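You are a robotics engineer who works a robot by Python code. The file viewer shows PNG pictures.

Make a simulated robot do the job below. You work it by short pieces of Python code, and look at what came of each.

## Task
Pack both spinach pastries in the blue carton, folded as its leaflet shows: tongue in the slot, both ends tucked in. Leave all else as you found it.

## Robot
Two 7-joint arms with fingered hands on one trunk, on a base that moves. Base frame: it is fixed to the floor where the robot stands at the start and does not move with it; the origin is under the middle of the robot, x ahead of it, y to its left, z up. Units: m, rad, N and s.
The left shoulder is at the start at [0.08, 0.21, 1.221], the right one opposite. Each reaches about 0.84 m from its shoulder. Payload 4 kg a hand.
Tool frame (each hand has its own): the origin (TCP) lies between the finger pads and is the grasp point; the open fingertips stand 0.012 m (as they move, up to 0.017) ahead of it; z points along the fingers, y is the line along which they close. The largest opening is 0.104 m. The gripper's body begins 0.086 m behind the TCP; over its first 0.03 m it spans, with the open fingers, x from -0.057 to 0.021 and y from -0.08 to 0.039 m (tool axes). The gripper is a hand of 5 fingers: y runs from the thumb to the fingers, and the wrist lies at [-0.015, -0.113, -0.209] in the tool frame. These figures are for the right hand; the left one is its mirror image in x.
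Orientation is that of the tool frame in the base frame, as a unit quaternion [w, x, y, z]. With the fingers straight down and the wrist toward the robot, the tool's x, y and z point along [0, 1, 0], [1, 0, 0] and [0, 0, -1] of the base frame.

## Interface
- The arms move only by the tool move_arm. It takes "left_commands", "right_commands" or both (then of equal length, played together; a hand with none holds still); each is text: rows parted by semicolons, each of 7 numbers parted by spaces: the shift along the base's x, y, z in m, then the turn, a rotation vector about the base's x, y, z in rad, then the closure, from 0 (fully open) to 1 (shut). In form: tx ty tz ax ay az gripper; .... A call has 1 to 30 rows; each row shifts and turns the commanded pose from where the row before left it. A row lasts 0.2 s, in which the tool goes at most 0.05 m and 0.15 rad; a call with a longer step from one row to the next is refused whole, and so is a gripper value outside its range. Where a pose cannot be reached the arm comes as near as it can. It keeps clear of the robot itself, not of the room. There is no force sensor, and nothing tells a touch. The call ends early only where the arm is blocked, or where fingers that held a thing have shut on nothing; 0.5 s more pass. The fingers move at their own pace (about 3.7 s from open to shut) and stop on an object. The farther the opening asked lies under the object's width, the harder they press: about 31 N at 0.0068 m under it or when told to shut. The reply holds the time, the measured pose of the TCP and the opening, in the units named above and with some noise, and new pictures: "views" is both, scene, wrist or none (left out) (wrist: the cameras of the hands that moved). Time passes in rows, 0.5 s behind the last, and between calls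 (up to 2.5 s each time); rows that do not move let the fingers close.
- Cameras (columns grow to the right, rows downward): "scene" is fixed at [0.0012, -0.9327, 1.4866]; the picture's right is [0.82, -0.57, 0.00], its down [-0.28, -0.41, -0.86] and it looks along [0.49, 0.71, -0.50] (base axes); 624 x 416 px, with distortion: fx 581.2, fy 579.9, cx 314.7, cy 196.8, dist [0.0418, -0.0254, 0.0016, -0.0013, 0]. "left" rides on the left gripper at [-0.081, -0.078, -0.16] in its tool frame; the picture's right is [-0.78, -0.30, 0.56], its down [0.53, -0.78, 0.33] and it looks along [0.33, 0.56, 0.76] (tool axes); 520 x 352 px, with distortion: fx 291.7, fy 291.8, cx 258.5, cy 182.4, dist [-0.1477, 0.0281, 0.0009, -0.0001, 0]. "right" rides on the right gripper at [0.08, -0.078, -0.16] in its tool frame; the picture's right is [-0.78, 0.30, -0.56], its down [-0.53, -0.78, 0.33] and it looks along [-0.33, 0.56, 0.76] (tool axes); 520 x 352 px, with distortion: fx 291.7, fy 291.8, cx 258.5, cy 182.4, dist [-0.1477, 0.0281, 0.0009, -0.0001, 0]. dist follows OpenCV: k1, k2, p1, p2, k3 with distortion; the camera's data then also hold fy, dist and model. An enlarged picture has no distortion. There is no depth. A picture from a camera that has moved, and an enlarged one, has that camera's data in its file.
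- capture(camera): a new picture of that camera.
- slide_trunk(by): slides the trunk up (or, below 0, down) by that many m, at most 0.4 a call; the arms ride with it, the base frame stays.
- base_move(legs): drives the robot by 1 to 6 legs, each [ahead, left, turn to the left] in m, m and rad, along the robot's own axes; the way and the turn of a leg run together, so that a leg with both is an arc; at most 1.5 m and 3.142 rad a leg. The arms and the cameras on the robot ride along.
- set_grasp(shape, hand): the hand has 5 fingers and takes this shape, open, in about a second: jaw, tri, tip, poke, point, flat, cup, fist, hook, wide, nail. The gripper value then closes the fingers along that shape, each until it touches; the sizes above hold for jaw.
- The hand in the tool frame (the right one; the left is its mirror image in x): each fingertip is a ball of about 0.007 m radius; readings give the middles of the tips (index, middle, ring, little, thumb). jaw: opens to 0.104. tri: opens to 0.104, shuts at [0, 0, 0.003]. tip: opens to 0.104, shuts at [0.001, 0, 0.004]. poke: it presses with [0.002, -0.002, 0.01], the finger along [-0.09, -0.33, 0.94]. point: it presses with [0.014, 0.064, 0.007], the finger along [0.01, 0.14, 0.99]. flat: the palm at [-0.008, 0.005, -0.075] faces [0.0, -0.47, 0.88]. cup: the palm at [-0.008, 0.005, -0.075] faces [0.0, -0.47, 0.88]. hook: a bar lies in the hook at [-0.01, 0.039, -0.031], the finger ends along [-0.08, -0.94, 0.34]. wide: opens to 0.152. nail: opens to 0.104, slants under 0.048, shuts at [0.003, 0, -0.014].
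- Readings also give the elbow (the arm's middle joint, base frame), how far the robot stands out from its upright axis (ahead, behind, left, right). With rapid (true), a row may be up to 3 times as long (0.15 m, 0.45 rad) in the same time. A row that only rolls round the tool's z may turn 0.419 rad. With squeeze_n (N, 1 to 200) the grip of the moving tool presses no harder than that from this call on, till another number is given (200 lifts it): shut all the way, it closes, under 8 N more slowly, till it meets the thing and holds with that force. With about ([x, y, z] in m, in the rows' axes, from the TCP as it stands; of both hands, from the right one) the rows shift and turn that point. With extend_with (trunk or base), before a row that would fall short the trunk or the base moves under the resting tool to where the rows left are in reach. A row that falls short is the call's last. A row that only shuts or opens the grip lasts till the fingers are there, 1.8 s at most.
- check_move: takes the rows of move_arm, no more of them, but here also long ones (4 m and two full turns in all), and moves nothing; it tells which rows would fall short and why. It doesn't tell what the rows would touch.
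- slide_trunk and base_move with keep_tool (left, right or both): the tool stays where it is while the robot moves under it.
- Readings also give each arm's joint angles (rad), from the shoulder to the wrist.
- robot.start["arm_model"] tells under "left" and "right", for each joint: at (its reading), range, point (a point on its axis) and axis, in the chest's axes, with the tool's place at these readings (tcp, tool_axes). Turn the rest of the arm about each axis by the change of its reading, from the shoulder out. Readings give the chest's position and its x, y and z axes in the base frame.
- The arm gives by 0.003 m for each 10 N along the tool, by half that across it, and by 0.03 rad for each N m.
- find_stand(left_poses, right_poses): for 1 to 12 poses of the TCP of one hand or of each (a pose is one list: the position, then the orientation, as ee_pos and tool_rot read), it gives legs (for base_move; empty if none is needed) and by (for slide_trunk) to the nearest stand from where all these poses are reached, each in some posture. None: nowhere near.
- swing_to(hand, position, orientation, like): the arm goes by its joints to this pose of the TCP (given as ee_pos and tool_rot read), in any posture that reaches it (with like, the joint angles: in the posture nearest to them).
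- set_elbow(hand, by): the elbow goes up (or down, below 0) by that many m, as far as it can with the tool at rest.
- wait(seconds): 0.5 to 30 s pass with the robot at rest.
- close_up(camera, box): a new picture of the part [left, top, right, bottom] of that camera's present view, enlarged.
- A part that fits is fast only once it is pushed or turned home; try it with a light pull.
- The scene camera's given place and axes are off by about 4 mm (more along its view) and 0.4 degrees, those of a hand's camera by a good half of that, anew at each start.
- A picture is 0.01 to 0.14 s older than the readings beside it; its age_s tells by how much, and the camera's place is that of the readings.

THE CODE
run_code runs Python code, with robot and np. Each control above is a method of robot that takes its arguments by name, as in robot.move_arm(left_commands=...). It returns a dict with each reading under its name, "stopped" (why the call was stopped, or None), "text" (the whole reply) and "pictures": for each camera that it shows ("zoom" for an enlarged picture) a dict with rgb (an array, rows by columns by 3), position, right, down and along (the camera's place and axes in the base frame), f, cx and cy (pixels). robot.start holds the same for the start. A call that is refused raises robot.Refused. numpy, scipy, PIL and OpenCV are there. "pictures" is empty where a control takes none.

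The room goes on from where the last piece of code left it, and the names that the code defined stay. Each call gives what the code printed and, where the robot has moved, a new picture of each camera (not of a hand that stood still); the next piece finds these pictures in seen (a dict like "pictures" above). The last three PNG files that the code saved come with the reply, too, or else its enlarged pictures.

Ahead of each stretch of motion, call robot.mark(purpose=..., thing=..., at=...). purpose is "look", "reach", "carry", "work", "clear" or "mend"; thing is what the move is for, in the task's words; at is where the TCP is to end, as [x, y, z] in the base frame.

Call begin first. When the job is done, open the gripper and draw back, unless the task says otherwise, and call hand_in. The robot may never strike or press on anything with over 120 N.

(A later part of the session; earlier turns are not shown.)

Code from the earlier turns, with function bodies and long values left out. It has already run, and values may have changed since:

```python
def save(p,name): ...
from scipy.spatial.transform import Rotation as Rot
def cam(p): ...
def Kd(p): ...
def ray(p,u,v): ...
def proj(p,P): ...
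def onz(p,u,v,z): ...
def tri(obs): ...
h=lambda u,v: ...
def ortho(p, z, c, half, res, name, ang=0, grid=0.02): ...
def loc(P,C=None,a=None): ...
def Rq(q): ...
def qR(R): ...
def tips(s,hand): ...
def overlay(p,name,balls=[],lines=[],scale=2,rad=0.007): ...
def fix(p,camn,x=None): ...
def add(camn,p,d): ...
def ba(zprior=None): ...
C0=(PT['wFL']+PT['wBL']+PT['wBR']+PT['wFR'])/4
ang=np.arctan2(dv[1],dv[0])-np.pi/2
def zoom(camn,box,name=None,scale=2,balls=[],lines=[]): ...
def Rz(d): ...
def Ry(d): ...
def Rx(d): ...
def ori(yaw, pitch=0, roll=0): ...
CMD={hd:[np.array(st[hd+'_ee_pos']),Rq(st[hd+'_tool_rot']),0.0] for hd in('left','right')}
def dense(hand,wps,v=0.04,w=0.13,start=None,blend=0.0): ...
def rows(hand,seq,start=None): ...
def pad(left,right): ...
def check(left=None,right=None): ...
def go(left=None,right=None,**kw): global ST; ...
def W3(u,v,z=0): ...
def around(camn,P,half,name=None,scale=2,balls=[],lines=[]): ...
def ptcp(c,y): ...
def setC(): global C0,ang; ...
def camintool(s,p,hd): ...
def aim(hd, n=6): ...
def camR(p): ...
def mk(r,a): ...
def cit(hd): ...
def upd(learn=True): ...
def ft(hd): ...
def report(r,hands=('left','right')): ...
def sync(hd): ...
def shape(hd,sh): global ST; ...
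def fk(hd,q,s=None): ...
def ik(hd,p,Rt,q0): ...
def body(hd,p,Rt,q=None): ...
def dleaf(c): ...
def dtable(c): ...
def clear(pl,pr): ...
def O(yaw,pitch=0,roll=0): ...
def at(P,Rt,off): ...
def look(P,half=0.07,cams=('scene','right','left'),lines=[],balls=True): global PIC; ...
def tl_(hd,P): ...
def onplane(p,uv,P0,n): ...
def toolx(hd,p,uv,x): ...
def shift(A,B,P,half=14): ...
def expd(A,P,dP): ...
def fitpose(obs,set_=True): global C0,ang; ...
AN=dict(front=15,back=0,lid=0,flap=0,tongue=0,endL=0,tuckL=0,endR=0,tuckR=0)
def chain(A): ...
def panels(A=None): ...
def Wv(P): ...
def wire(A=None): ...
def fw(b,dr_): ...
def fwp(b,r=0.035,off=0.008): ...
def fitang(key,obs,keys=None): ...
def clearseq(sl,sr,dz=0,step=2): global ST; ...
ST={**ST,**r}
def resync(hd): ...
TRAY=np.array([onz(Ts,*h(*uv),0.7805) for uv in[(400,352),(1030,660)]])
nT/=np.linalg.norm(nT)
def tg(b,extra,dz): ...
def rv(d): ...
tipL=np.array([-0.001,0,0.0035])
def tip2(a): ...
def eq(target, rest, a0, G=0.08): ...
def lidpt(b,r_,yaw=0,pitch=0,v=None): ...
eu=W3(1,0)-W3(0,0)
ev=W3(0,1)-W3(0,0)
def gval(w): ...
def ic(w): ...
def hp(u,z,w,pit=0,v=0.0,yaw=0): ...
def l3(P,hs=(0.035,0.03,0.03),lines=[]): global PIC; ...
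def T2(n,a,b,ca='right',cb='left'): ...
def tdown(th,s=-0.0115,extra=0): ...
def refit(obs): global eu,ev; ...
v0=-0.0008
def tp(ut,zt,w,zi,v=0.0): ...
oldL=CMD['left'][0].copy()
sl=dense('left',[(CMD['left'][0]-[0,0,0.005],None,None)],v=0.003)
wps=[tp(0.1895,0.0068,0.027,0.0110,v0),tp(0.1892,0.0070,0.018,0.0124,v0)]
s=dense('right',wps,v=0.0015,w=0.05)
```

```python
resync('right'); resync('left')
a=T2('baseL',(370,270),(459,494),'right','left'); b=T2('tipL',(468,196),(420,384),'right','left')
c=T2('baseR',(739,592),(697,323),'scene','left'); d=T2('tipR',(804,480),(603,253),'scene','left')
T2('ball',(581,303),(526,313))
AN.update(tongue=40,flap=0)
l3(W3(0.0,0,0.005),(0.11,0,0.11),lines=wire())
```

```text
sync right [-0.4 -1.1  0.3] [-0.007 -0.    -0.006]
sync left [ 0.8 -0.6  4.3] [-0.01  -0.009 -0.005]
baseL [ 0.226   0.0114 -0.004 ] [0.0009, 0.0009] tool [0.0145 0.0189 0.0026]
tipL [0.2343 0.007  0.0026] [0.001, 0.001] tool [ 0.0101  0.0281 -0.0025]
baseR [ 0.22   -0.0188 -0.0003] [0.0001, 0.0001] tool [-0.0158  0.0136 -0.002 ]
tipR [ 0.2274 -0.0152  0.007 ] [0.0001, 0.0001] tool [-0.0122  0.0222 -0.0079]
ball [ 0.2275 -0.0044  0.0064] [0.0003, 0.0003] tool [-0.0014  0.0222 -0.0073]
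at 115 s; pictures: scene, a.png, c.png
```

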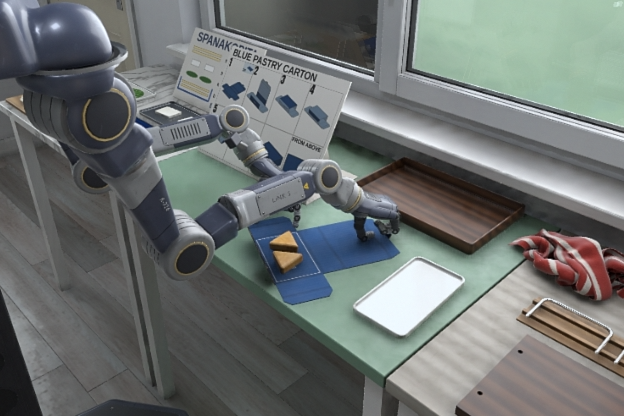

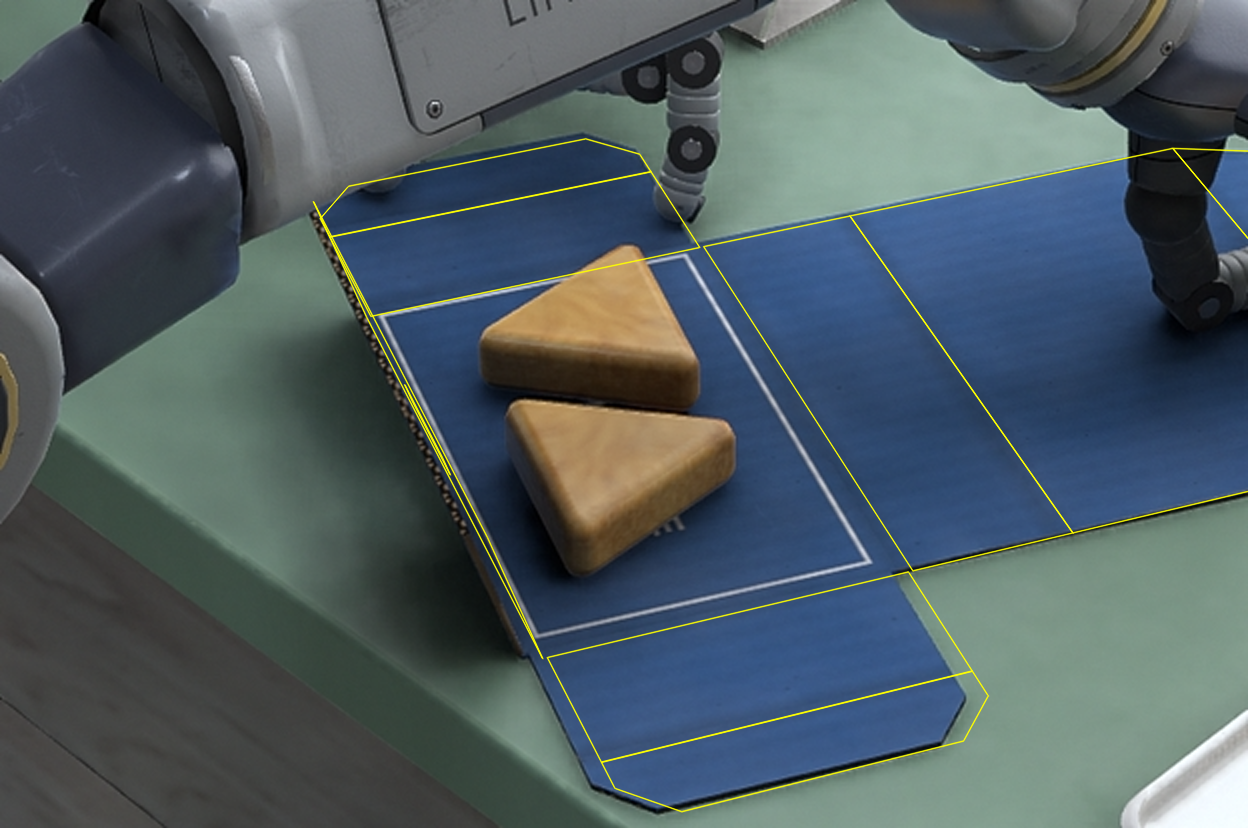

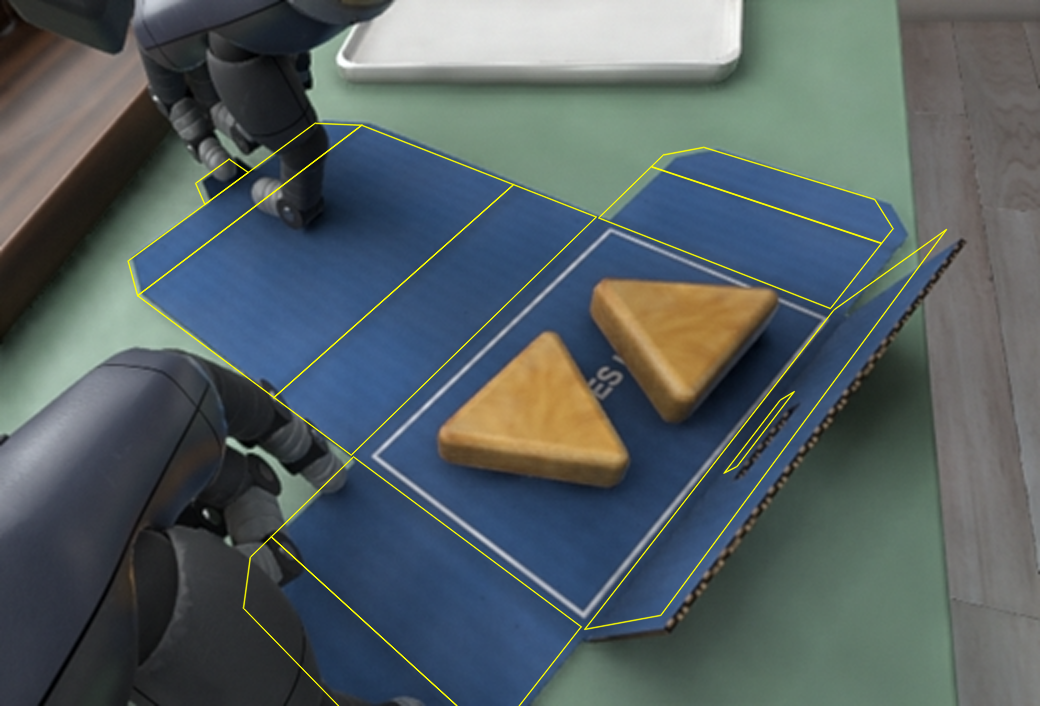

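```python
sc=PIC['scene']; lf=PIC['left']
refit([(sc,(383,318),[-0.0444,0.0747,0]),(sc,(685,256),[0.0444,0.0747,0]),(sc,(869,562),[0.0444,-0.0747,0]),(sc,(538,636),[-0.0444,-0.0747,0])])
print([ (loc(p)*1000).round(1) for p in ft('left')[[0,4]]], loc(CMD['left'][0]+CMD['left'][1].apply(tipL)))
Rl=O(-30,0,-25)
p0=CMD['left'][0]
sl=dense('left',[(p0+[0,0,0.004],None,None),(at(W3(0.0015,0.1125,0.012),Rl,tipL),Rl,None),(at(W3(0.0015,0.1125,0.001),Rl,tipL),Rl,None)],v=0.005)
w_=0.018; CMD['right'][2]=gval(w_)
c=loc(CMD['right'][0]+CMD['right'][1].apply(ic(w_))); print('index nominal',c)
S_=0.2232
def ip(du,zi,zt,v=0.0,w=None):
    w=w or w_; return hp(S_+du,zi,w,np.degrees(np.arcsin((zi-zt)/(w+0.013))),v)
sr=dense('right',[ip(0.008,0.0150,0.0085,c[1]),ip(0.0175,0.0140,0.0085,0.001),ip(0.0180,0.0080,0.0082,0.0)],v=0.004,w=0.06)
sr=[tuple(CMD['right'])]*len(sl)+sr
clearseq(sl,sr,step=3)
robot.mark(purpose='mend',thing='tongue of the blue carton',at=[float(x) for x in sr[-1][0]])
go(left=sl,right=sr)
print([ (loc(p)*1000).round(1) for p in ft('right')[[0,4]]],[ (loc(p)*1000).round(1) for p in ft('left')[[0,4]]])
l3(W3(0.224,0,0.005))
```

```text
moved (u,v) mm [-2.9  1.4] turn -0.97 res [-0.3 -0.4  0.1 -0.   0.3  0.1 -0.   0.2]
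[ 0.5056 -0.1095  0.7825] -14.68155458794594
[array([46.7, 94.2,  7. ]), array([-29.1, 136.9,   9.2])] [0.0099 0.113  0.0075]
index nominal [0.2225 0.0004 0.0127]
 0 | [-0.1  0.4 -0.1  1.3  0.7 -1.3 -0.5] e0.000 leaf 0.055 tab 0.056 | [-0.3  0.5  0.2  1.1 -0.4 -0.8  0.5] e0.000 leaf 0.107 tab 0.056 | btw 0.040 8 0
 3 | [-0.1  0.4 -0.1  1.3  0.7 -1.3 -0.5] e0.000 leaf 0.058 tab 0.051 | [-0.3  0.5  0.2  1.1 -0.4 -0.8  0.5] e0.000 leaf 0.107 tab 0.056 | btw 0.047 8 0
 6 | [-0.1  0.3 -0.1  1.3  0.7 -1.3 -0.5] e0.000 leaf 0.055 tab 0.046 | [-0.3  0.5  0.2  1.1 -0.5 -0.8  0.5] e0.000 leaf 0.104 tab 0.056 | btw 0.051 8 0
 9 | [-0.1  0.3 -0.1  1.3  0.7 -1.3 -0.5] e0.000 leaf 0.055 tab 0.046 | [-0.3  0.5  0.2  1.  -0.5 -0.8  0.5] e0.000 leaf 0.099 tab 0.057 | btw 0.064 8 0
12 | [-0.1  0.3 -0.1  1.3  0.7 -1.3 -0.5] e0.000 leaf 0.055 tab 0.046 | [-0.2  0.7  0.2  0.9 -0.4 -1.   0.4] e0.000 leaf 0.098 tab 0.061 | btw 0.091 8 0
left pos [0.5373 0.0028 0.7923] err mm [-0.   2.2  6.1] rot [-0.003 -0.003  0.005] w 0.0683 q [-0.11  0.35 -0.05  1.31  0.72 -1.33 -0.53]
right pos [ 0.7235 -0.1676  0.7748] err mm [-0.2  0.  -0.7] rot [-0.001 -0.004  0.004] w 0.0175 q [-0.24  0.64  0.24  0.94 -0.36 -0.95  0.38]
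[array([241. ,   2.3,   5.6]), array([208.5,   1. ,   7.5])] [array([38.7, 94.7,  7.2]), array([-38.1, 137. ,   7.7])]
at 118 s; pictures: scene, right, left, a.png, b.png, c.png
```

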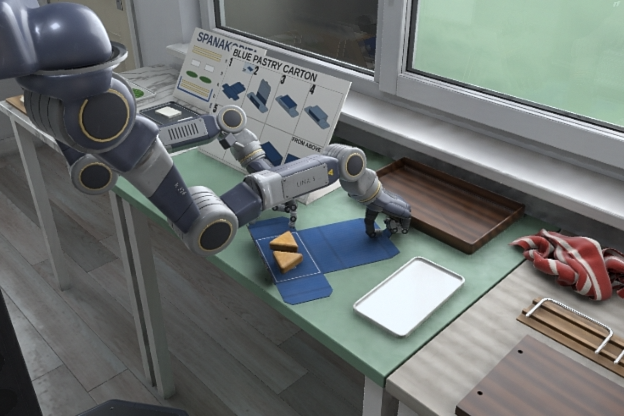

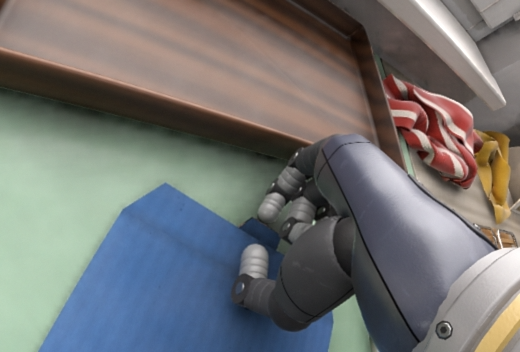

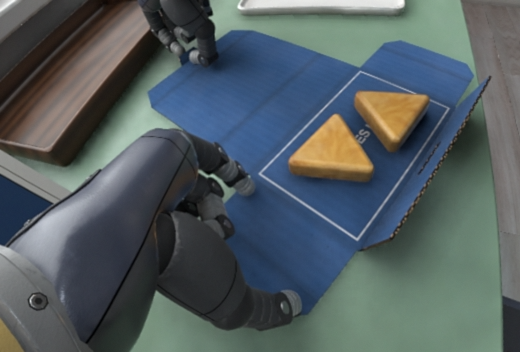

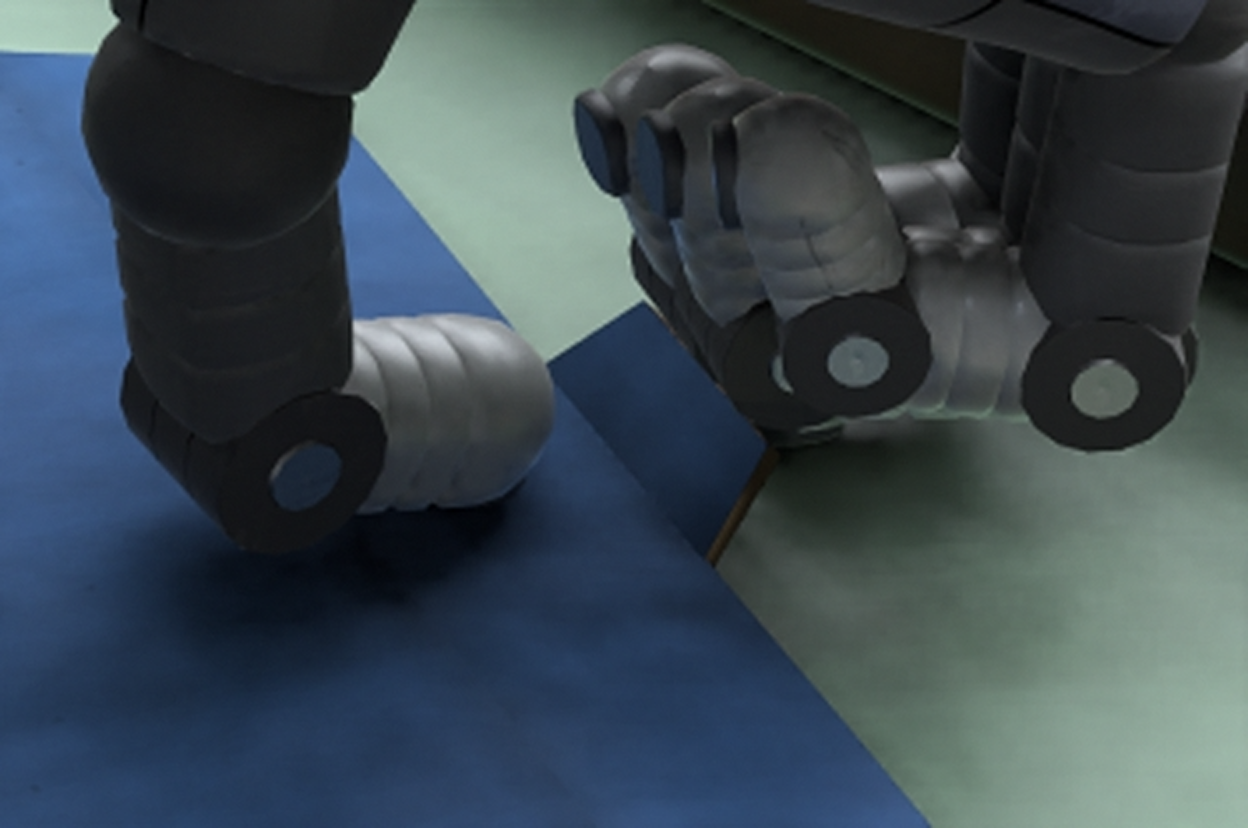

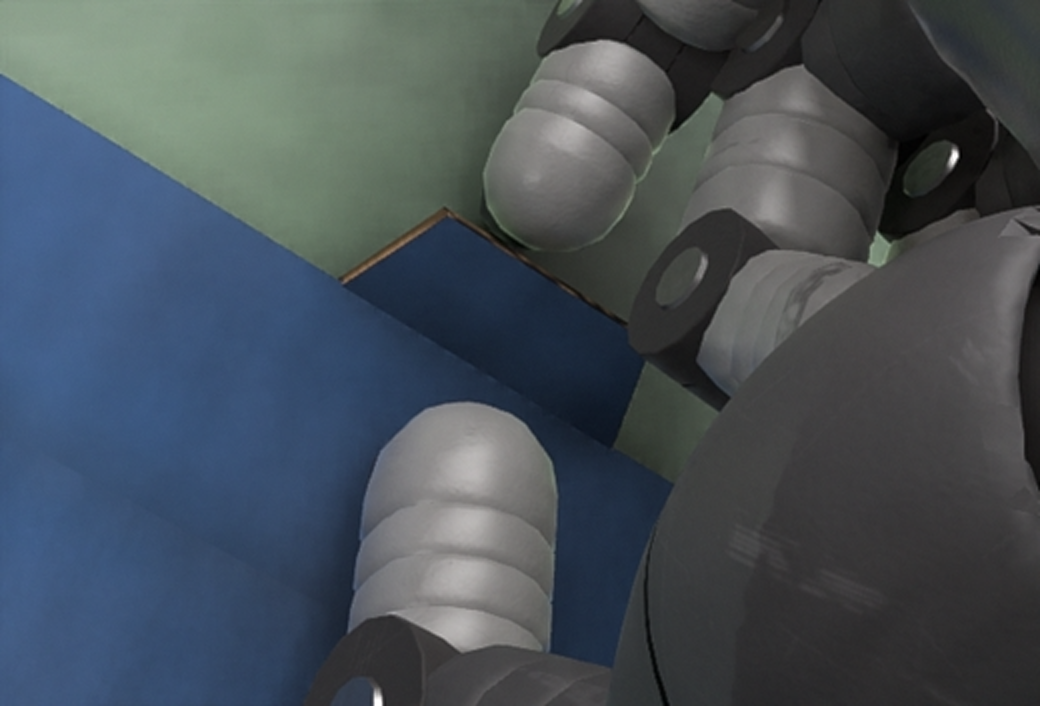

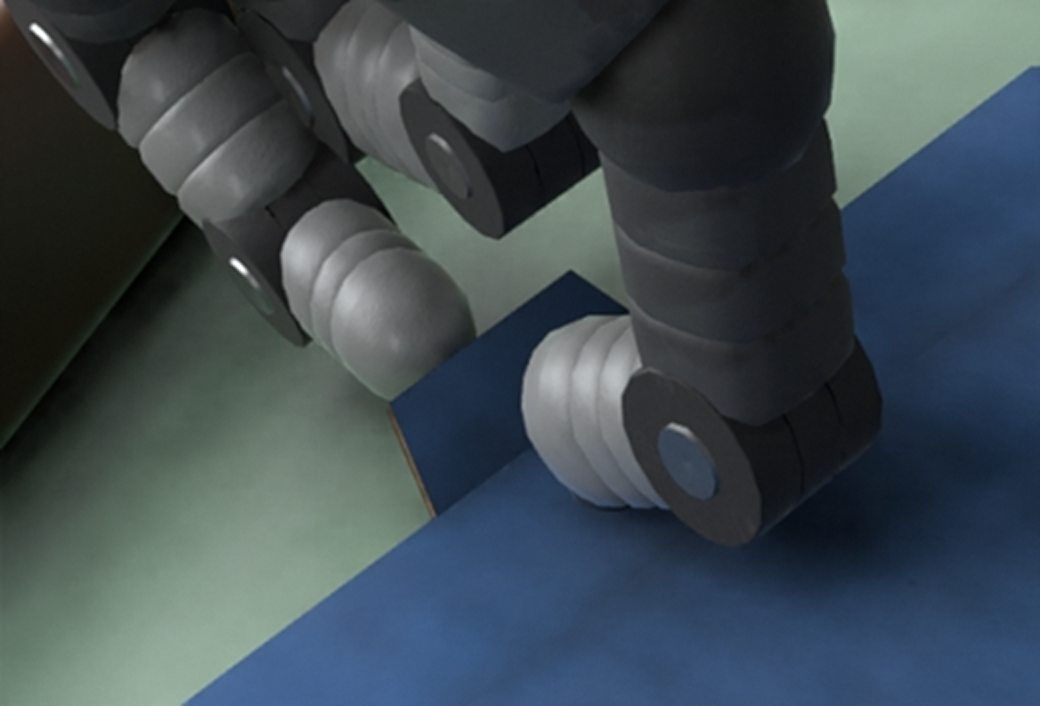

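```python
sr=dense('right',[ip(0.0150,0.0085,0.0080),ip(0.0115,0.0115,0.0078),ip(0.0070,0.0138,0.0078)],v=0.0025,w=0.04)
clearseq(None,sr,step=3)
robot.mark(purpose='work',thing='tongue of the blue carton',at=[float(x) for x in sr[-1][0]])
go(right=sr)
print([ (loc(p)*1000).round(1) for p in ft('right')[[0,4]]])
l3(W3(0.224,0,0.005))
```

```text
0 | [-0.1  0.4 -0.1  1.3  0.7 -1.3 -0.5] e0.000 leaf 0.055 tab 0.046 | [-0.2  0.6  0.2  0.9 -0.4 -0.9  0.4] e0.000 leaf 0.099 tab 0.061 | btw 0.086 8 0
 3 | [-0.1  0.4 -0.1  1.3  0.7 -1.3 -0.5] e0.000 leaf 0.055 tab 0.046 | [-0.3  0.5  0.2  1.  -0.4 -0.9  0.5] e0.000 leaf 0.101 tab 0.058 | btw 0.066 8 0
 5 | [-0.1  0.4 -0.1  1.3  0.7 -1.3 -0.5] e0.000 leaf 0.055 tab 0.046 | [-0.3  0.5  0.2  1.1 -0.5 -0.8  0.5] e0.000 leaf 0.103 tab 0.056 | btw 0.052 8 0
right pos [ 0.7157 -0.1652  0.7788] err mm [-0.5  0.5  0.2] rot [-0.002  0.002  0.003] w 0.0194 q [-0.3   0.48  0.22  1.09 -0.48 -0.79  0.51]
[array([231.8,   1.6,  13.2]), array([197.7,   1.4,   7.9])]
at 120 s; pictures: scene, right, a.png, b.png, c.png
```

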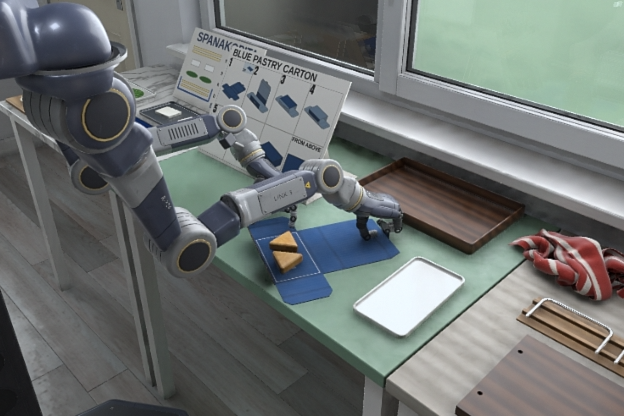

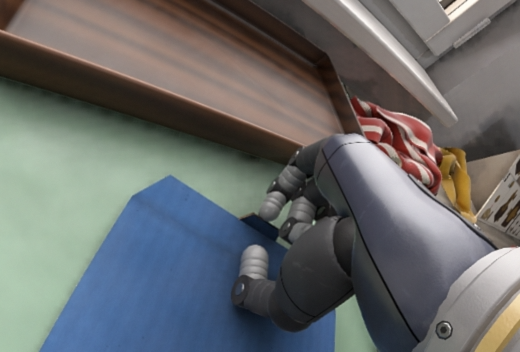

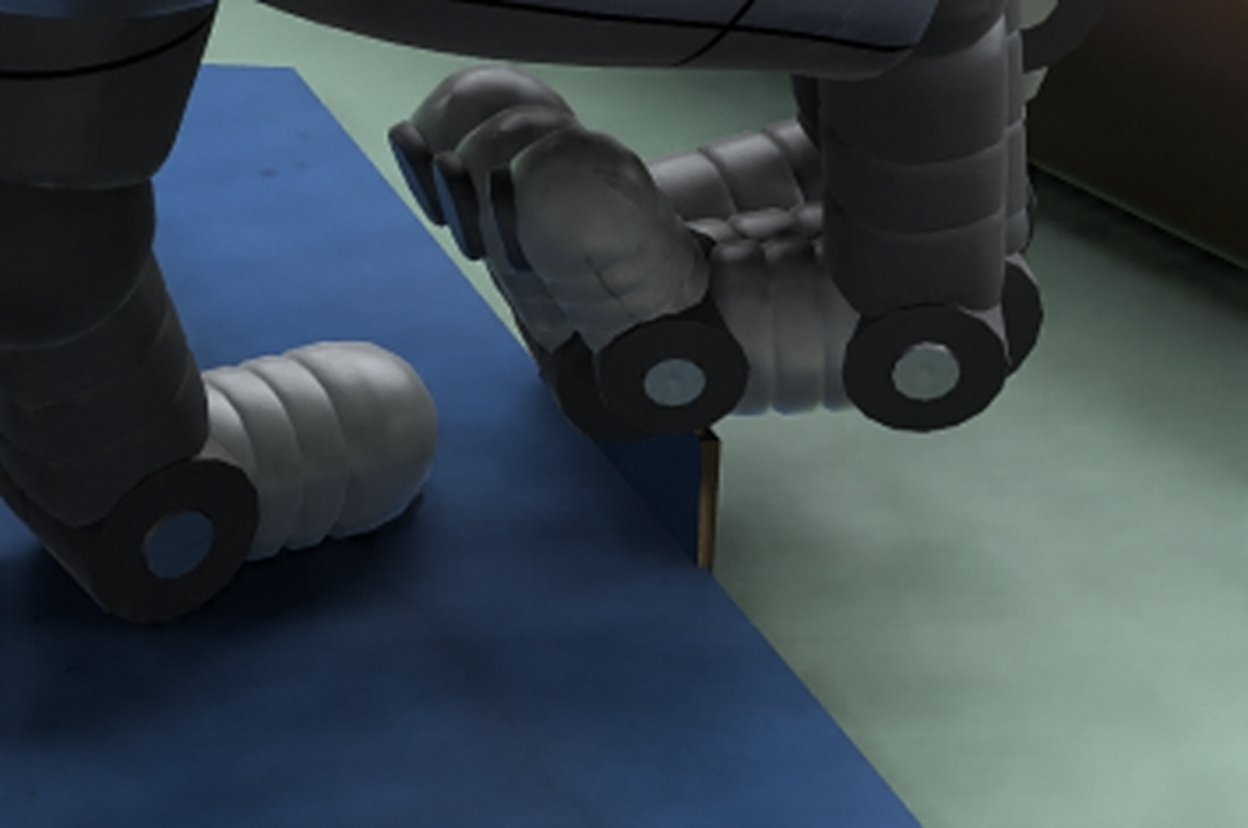

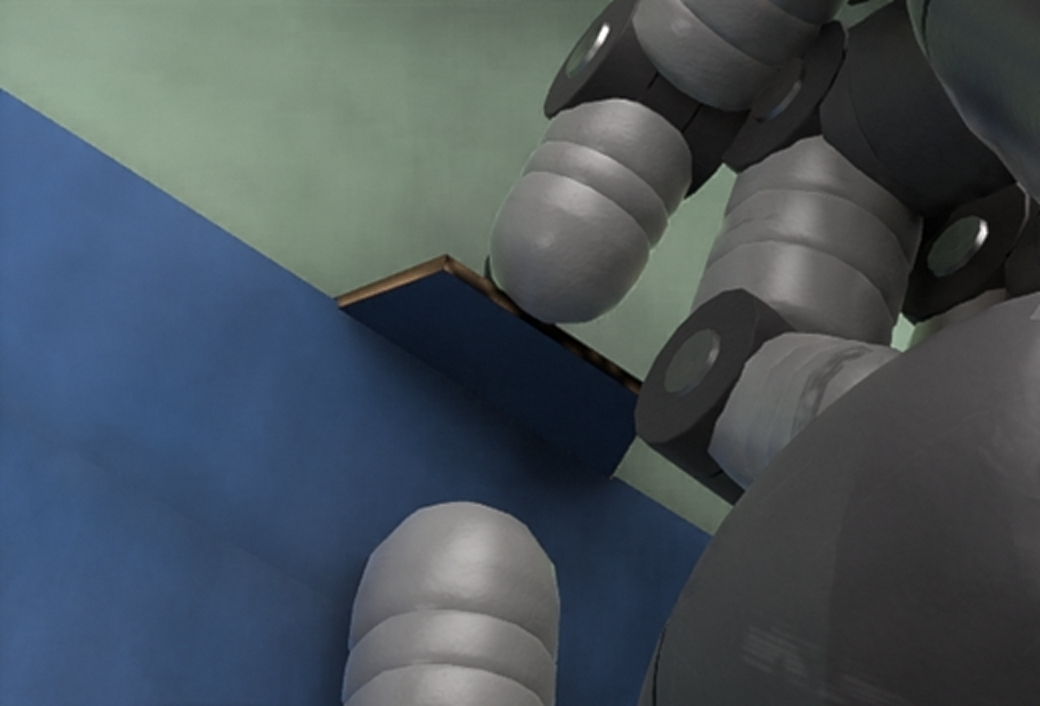

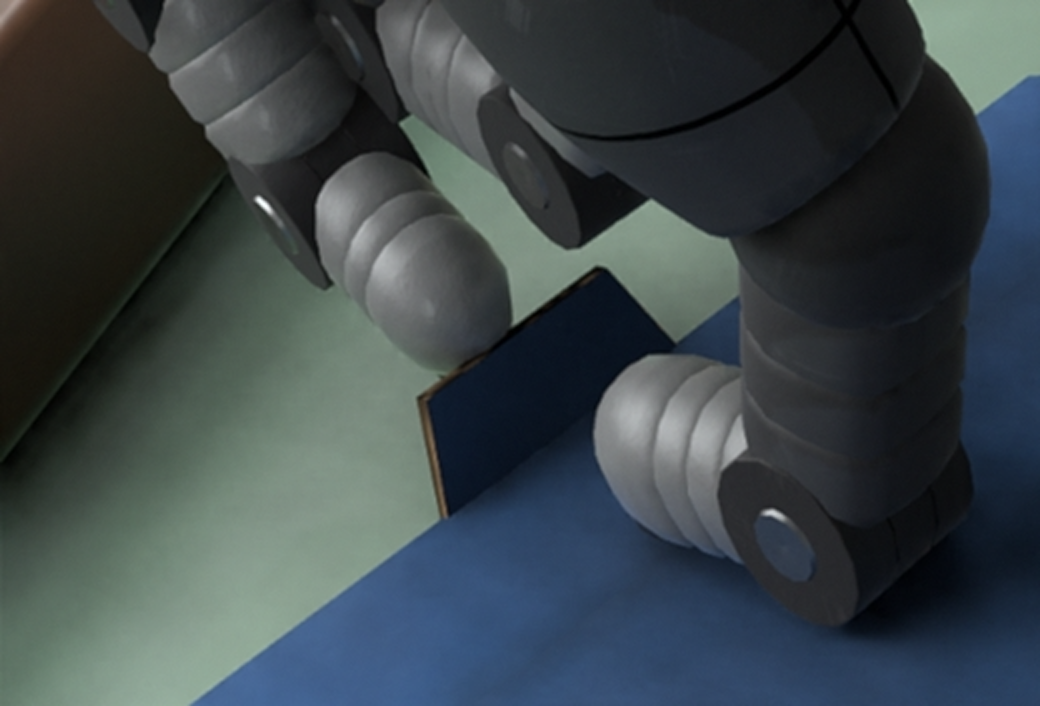

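```python
a=T2('baseL',(338,303),(444,517),'right','left'); b=T2('tipL',(446,262),(423,398),'right','left')
c=T2('baseR',(706,569),(672,345),'scene','left'); d=T2('tipR',(710,440),(602,268),'scene','left')
T2('ball',(570,246),(439,293))
```

```text
baseL [0.2214 0.0167 0.0006] [0.0001, 0.0001] tool [ 0.0177  0.0043 -0.0038]
tipL [0.223  0.0129 0.0107] [0.0, 0.0] tool [ 0.0139  0.0079 -0.0134]
baseR [ 0.2232 -0.0152 -0.0004] [0.0001, 0.0001] tool [-0.0142  0.0059 -0.0025]
tipR [ 0.2246 -0.0115  0.01  ] [0.0003, 0.0003] tool [-0.0105  0.0093 -0.0124]
ball [0.2283 0.0041 0.0152] [0.0002, 0.0002] tool [ 0.0051  0.0139 -0.0167]
at 120 s; pictures: none, as the robot has not moved
```

```python
sr=dense('right',[ip(0.0035,0.0138,0.0080),ip(-0.0015,0.0130,0.0081)],v=0.002,w=0.04)
robot.mark(purpose='work',thing='tongue of the blue carton',at=[float(x) for x in sr[-1][0]])
go(right=sr)
print([ (loc(p)*1000).round(1) for p in ft('right')[[0,4]]])
l3(W3(0.220,0,0.005))
```

```text
right pos [ 0.7093 -0.1635  0.7784] err mm [ 2.  -0.2  0.2] rot [-0.    -0.     0.002] w 0.018 q [-0.3   0.47  0.22  1.12 -0.45 -0.83  0.49]
[array([225.5,   2.3,  11.8]), array([191.5,   1.4,   8.1])]
at 122 s; pictures: scene, right, left, a.png, b.png, c.png
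```

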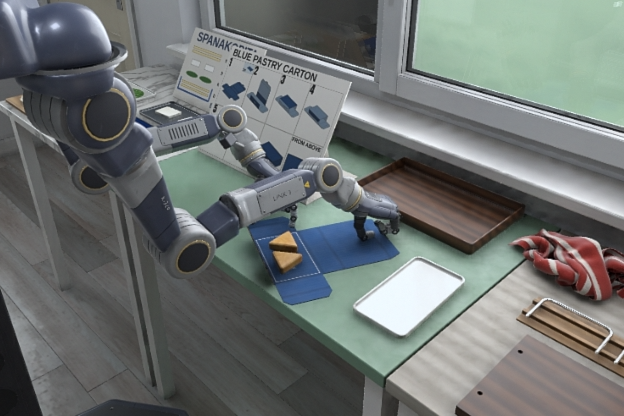

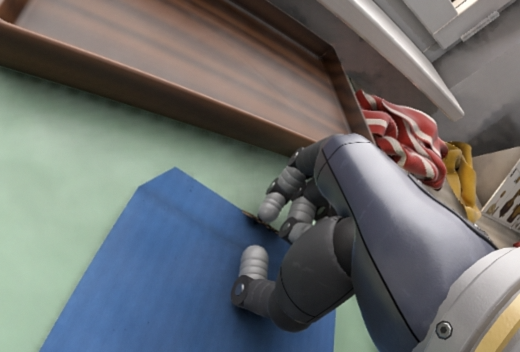

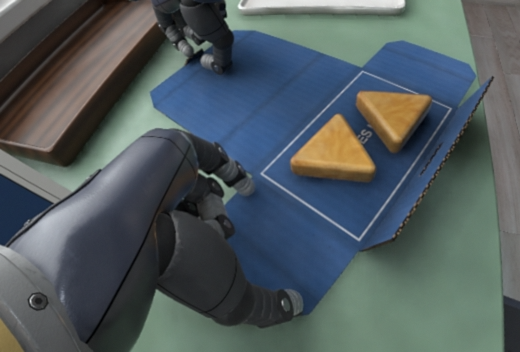

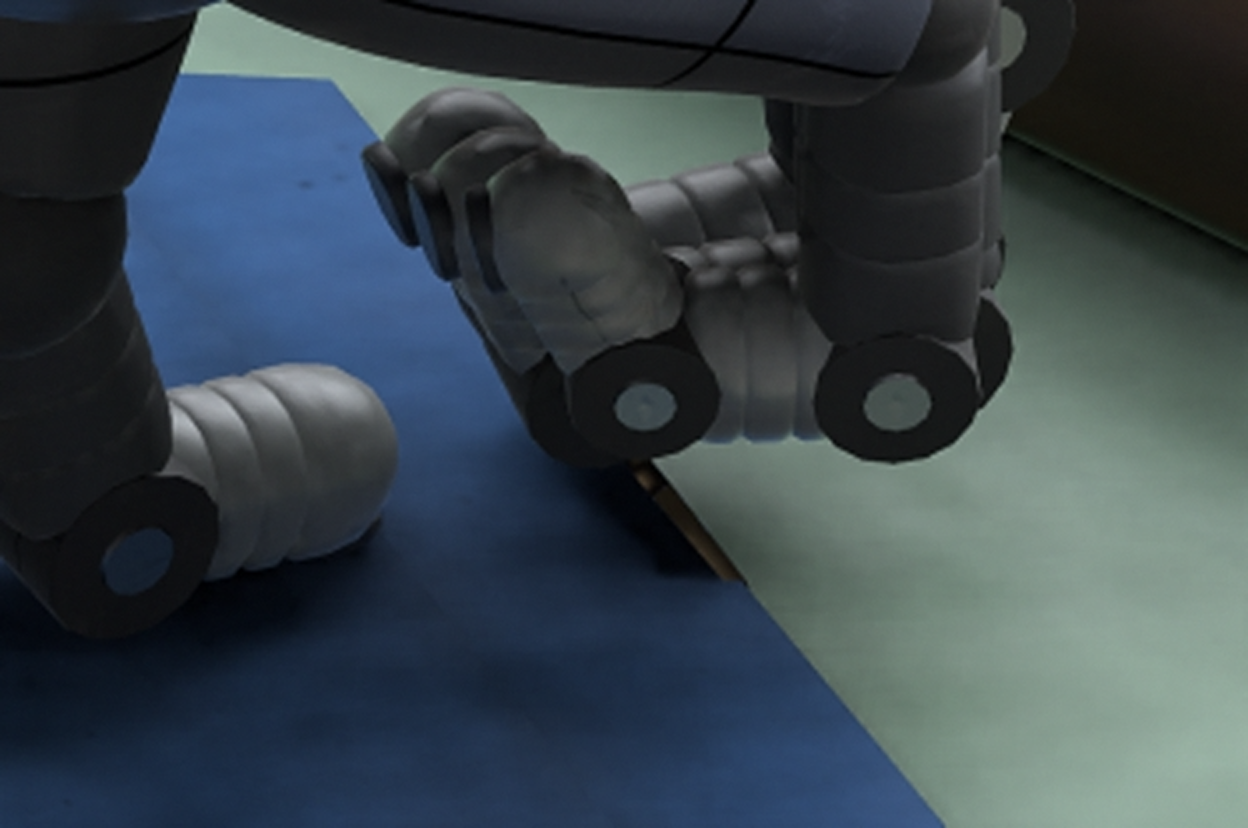

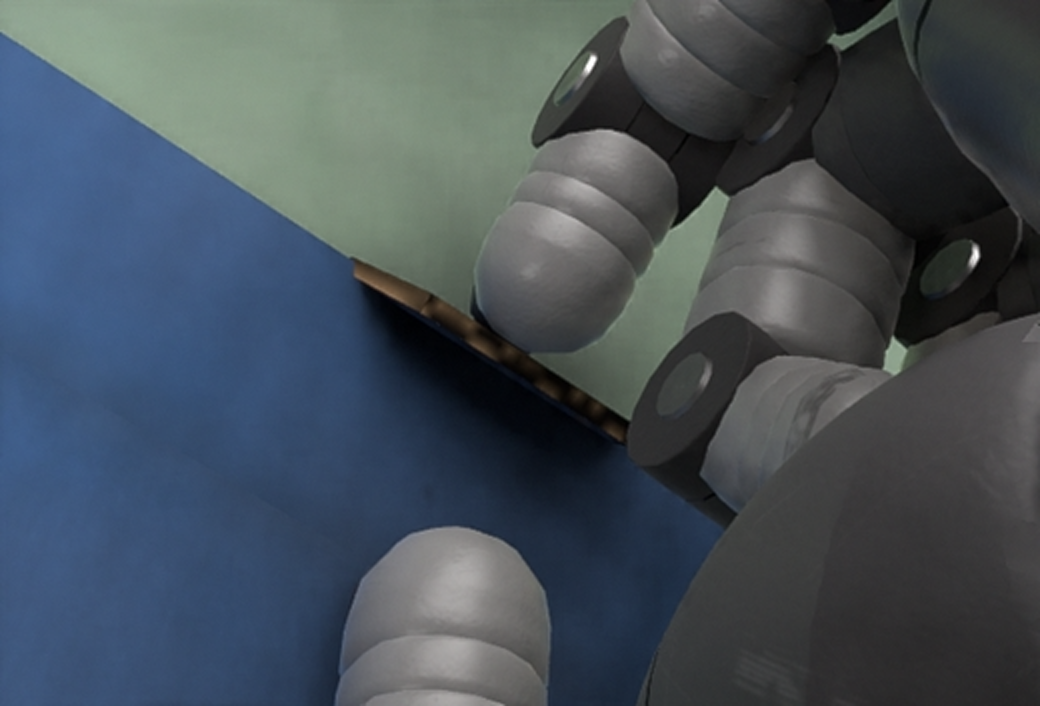

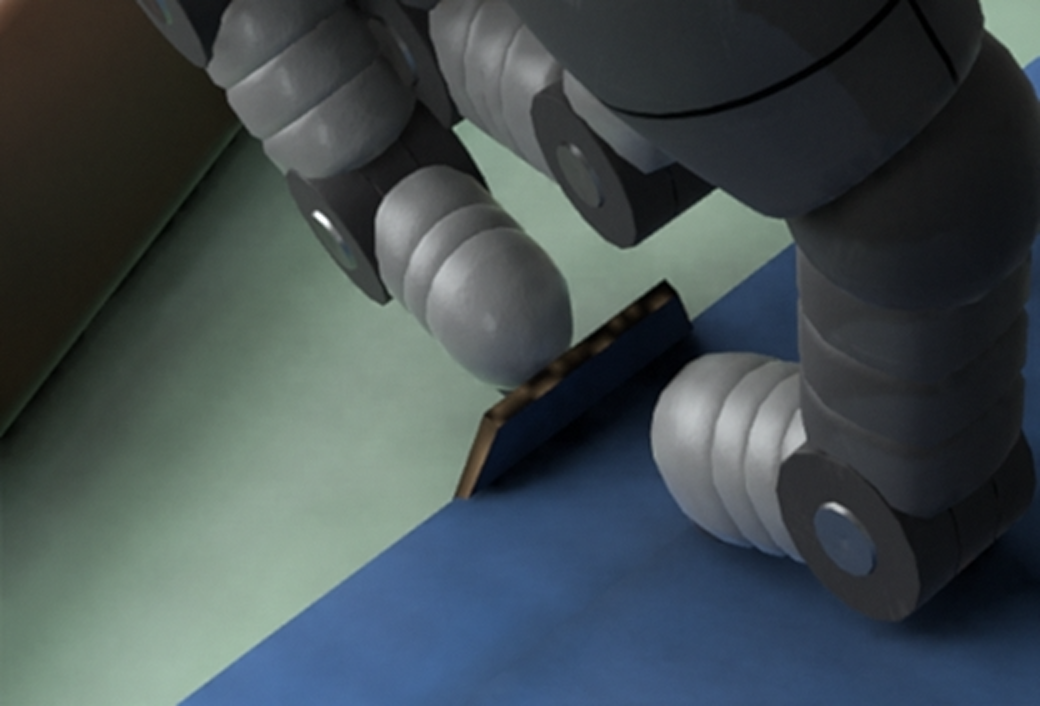

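```python
def tang(a,b): 
    d=b-a; print('angle',np.degrees(np.arctan2(d[2],d[0])).round(1),'len',np.hypot(d[0],d[2]).round(4))
tang(T2('baseL',(355,268),(462,498),'right','left'),T2('tipL',(426,304),(491,420),'right','left'))
tang(T2('baseR',(735,581),(689,325),'scene','left'),T2('tipR',(656,489),(668,286),'scene','left'))
sr=dense('right',[ip(-0.0050,0.0140,0.0084)],v=0.0015,w=0.04)
robot.mark(purpose='work',thing='tongue of the blue carton',at=[float(x) for x in sr[-1][0]])
go(right=sr)
print([ (loc(p)*1000).round(1) for p in ft('right')[[0,4]]])
l3(W3(0.220,0,0.005))
```

```text
baseL [ 0.2242  0.0132 -0.0032] [0.0013, 0.0013] tool [0.0142 0.0154 0.0013]
tipL [0.2183 0.0095 0.0052] [0.0013, 0.0013] tool [ 0.0105  0.011  -0.0079]
angle 124.7 len 0.0102
baseR [ 0.2209 -0.0175 -0.0002] [0.0007, 0.0007] tool [-0.0165  0.0126 -0.0021]
tipR [ 0.2149 -0.0134  0.0082] [0.0005, 0.0005] tool [-0.0124  0.008  -0.0113]
angle 125.5 len 0.0103
right pos [ 0.706  -0.1629  0.7784] err mm [ 1.6 -0.3 -0.5] rot [-0.002 -0.004  0.003] w 0.0178 q [-0.31  0.45  0.22  1.14 -0.47 -0.82  0.52]
[array([220.7,   1.7,  13.2]), array([187.8,   1.1,   7.6])]
at 123 s; pictures: scene, right, a.png, b.png, c.png
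```

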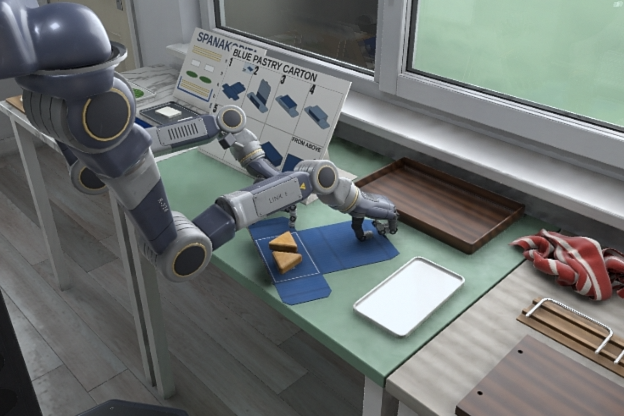

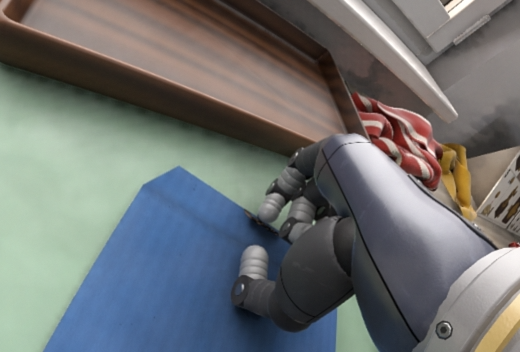

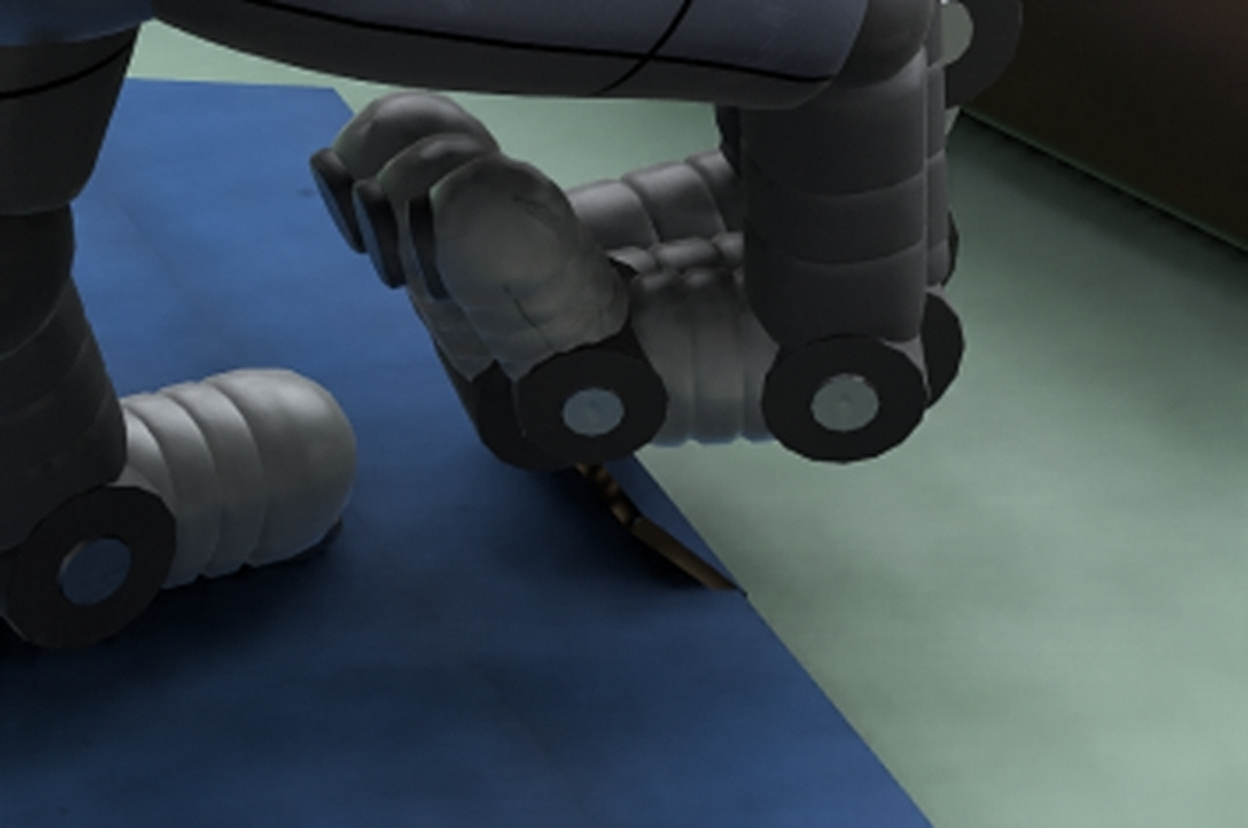

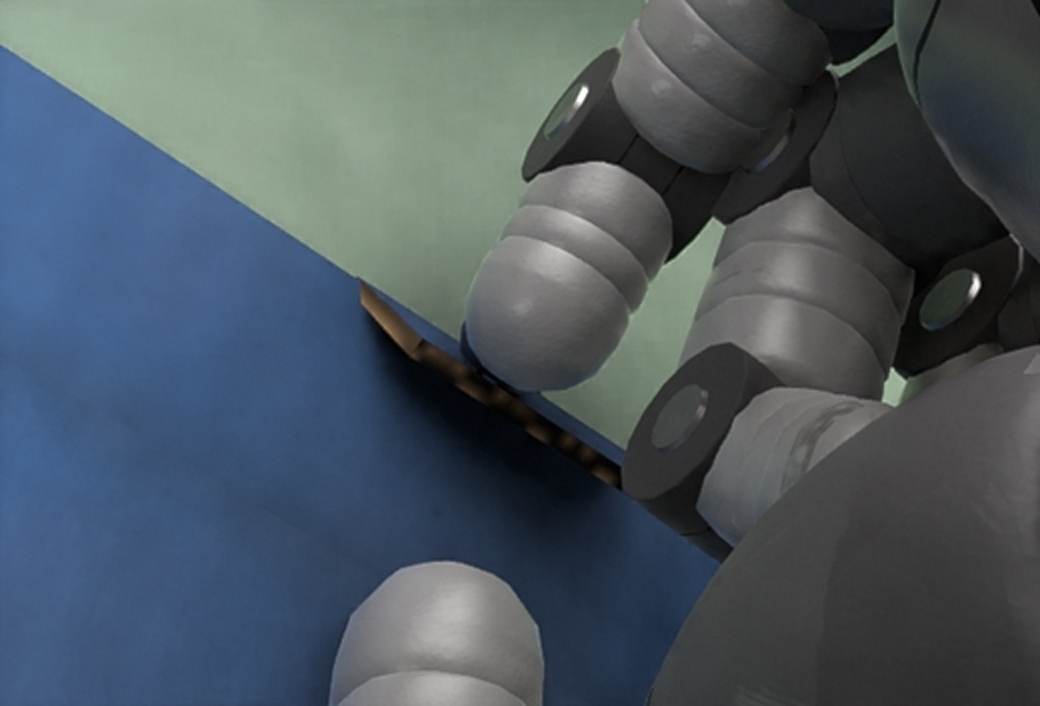

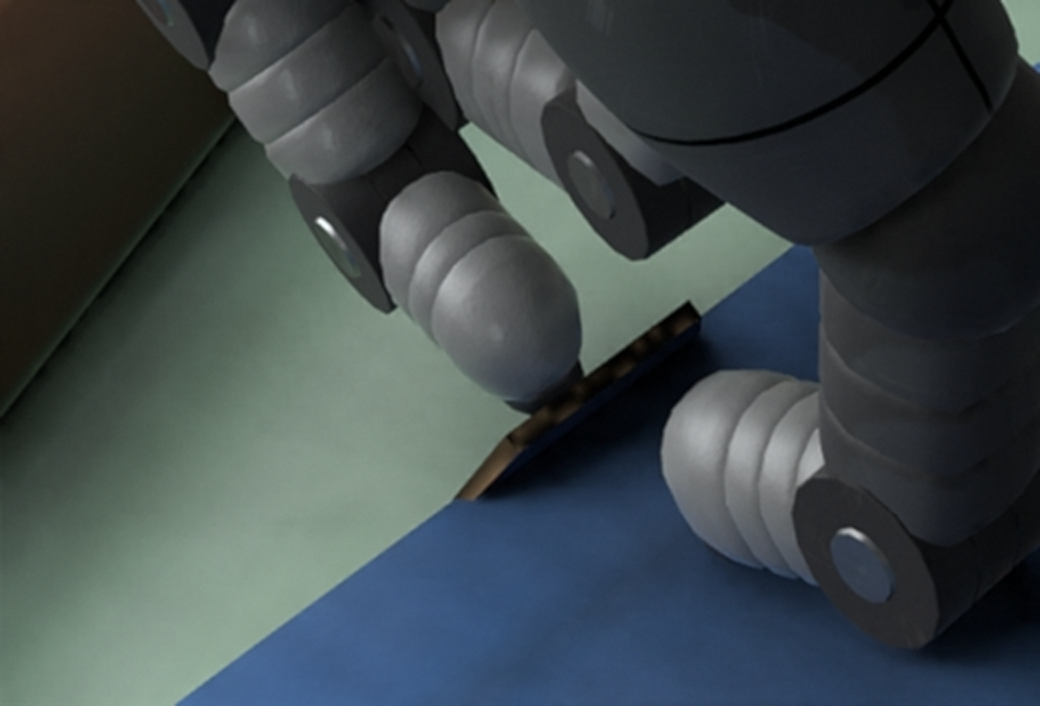

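```python
tang(T2('baseL',(359,278),(456,499),'right','left'),T2('tipL',(422,339),(507,437),'right','left'))
tang(T2('baseR',(744,592),(699,316),'scene','left'),T2('tipR',(641,516),(690,300),'scene','left'))
print(TRAY,nT, loc(np.r_[TRAY[:2],0.78]) if np.ndim(TRAY)==1 else [loc(p) for p in TRAY])
import os; print(sorted(os.listdir('.')))
```

```text
baseL [ 0.2227  0.0131 -0.0016] [0.0009, 0.0009] tool [0.0141 0.0171 0.0012]
tipL [0.2146 0.0093 0.0055] [0.0008, 0.0008] tool [ 0.0103  0.0104 -0.0073]
angle 138.6 len 0.0107
baseR [ 0.2208 -0.0194  0.0001] [0.0006, 0.0006] tool [-0.0184  0.0156 -0.0008]
tipR [ 0.2131 -0.0147  0.0068] [0.0004, 0.0004] tool [-0.0137  0.0092 -0.0089]
angle 138.9 len 0.0103
[[ 0.7789 -0.1015  0.7805]
 [ 0.8158 -0.312   0.7805]] [0.985  0.1728 0.    ] [array([ 0.2623,  0.0769, -0.002 ]), array([ 0.3513, -0.1173, -0.002 ])]
['.link', '.mark', '.new', '.shown', 'a.png', 'b.png', 'c.png', 'now.json', 'pics', 'printed.txt']
at 123 s; pictures: none, as the robot has not moved
```

```python
import cv2
from scipy.ndimage import map_coordinates, gaussian_filter
from scipy.optimize import minimize
def setframe(c,a):
    global C0,ang,eu,ev
    print('moved (u,v) mm',(loc(np.r_[c[:2],C0[2]])[:2]*1000).round(1),'turn',np.degrees(a-ang).round(2))
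    C0=np.r_[c[:2],C0[2]]; ang=a; eu=np.array([np.cos(ang),np.sin(ang),0]); ev=np.array([-np.sin(ang),np.cos(ang),0]); print(C0,np.degrees(ang).round(2))
def autofit():
    p=around('scene',W3(0,0,0.0),0.11,'d.png'); im=p['rgb'].astype(float).min(2)
    t=np.linspace(-1,1,60); Lp=np.concatenate([np.c_[0.0444*t,0.0747*s+0*t,0*t] for s in(1,-1)]+[np.c_[0.0444*s+0*t,0.0747*t,0*t] for s in(1,-1)])
    x=np.zeros(3)
    for sg in(6,3,1.2):
        g=gaussian_filter(np.clip(im-cv2.medianBlur(im.astype('uint8'),11),0,60),sg)
        def f(x):
            P=C0+np.r_[x[:2]*1e-3,0]+Rot.from_euler('z',ang+np.radians(x[2])).apply(Lp); uv=proj(p,P)
            return -map_coordinates(g,[uv[:,1],uv[:,0]],order=1).mean()
        x=minimize(f,x,method='Nelder-Mead',options={'initial_simplex':x+np.r_[np.zeros((1,3)),np.eye(3)]*sg/3,'xatol':0.02,'fatol':1e-4}).x
    print('score',-f(x)); setframe(C0+np.r_[x[:2]*1e-3,0],ang+np.radians(x[2]))
robot.mark(purpose='work',thing='tongue of the blue carton',at=[float(x) for x in CMD['right'][0]])
robot.wait(seconds=1.0)
autofit()
def lp(lam,T,I,v,yaw=0):
    # real thumb and index centres (mm) in the lid's frame (origin: flap crease, y from the top face)
    l=np.radians(lam); ex=np.array([np.cos(l),np.sin(l)]); ey=np.array([-np.sin(l),np.cos(l)])
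    f=lambda q:np.array([0.0944,-0.001])+(0.1022+q[0]*1e-3)*ex+(0.001+q[1]*1e-3)*ey
    t,i=f(T),f(I); d=i-t; w=np.linalg.norm(d)-0.0155; m=(t+i)/2
    Rq_=rv(np.degrees(np.arctan2(d[1],d[0]))+1)*O(yaw,0,0)
    return (at(W3(m[0],v,m[1]),Rq_,[0.001,0,-0.0146]),Rq_,gval(w))
vf=-0.029
wps=[lp(3,(-10,8),(36,11),-0.010),lp(14,(-21,8.3),(37,0),-0.024),lp(24,(-24,8.8),(33,-9.5),vf),lp(24,(-34,8.8),(23,-9.5),vf)]
print([round((1-w[2])*0.1035,4) for w in wps])
sr=dense('right',wps,v=0.007,w=0.06,blend=0.5)
clearseq(None,sr,step=2)
```

```text
score 39.238249918446286
moved (u,v) mm [-2.  -0.1] turn -0.59
[ 0.5037 -0.1091  0.7825] -15.28
[np.float64(0.0306), np.float64(0.0431), np.float64(0.0444), np.float64(0.0444)]
 0 | [-0.1  0.4 -0.1  1.3  0.7 -1.3 -0.5] e0.000 leaf 0.055 tab 0.046 | [-0.3  0.5  0.2  1.1 -0.4 -0.8  0.5] e0.000 leaf 0.112 tab 0.060 | btw 0.055 8 0
 2 | [-0.1  0.4 -0.1  1.3  0.7 -1.3 -0.5] e0.000 leaf 0.055 tab 0.046 | [-0.3  0.5  0.2  1.2 -0.4 -0.9  0.4] e0.000 leaf 0.120 tab 0.066 | btw 0.068 8 0
 4 | [-0.1  0.4 -0.1  1.3  0.7 -1.3 -0.5] e0.000 leaf 0.055 tab 0.046 | [-0.3  0.5  0.2  1.2 -0.4 -0.9  0.4] e0.000 leaf 0.132 tab 0.075 | btw 0.077 8 0
 6 | [-0.1  0.4 -0.1  1.3  0.7 -1.3 -0.5] e0.000 leaf 0.055 tab 0.046 | [-0.3  0.4  0.2  1.3 -0.4 -1.   0.4] e0.000 leaf 0.143 tab 0.085 | btw 0.084 8 0
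 8 | [-0.1  0.4 -0.1  1.3  0.7 -1.3 -0.5] e0.000 leaf 0.055 tab 0.046 | [-0.3  0.4  0.2  1.3 -0.4 -1.   0.4] e0.000 leaf 0.151 tab 0.090 | btw 0.086 8 0
 9 | [-0.1  0.4 -0.1  1.3  0.7 -1.3 -0.5] e0.000 leaf 0.055 tab 0.046 | [-0.3  0.4  0.2  1.3 -0.4 -1.   0.4] e0.000 leaf 0.152 tab 0.087 | btw 0.083 8 0
at 124 s; pictures: scene, d.png
```

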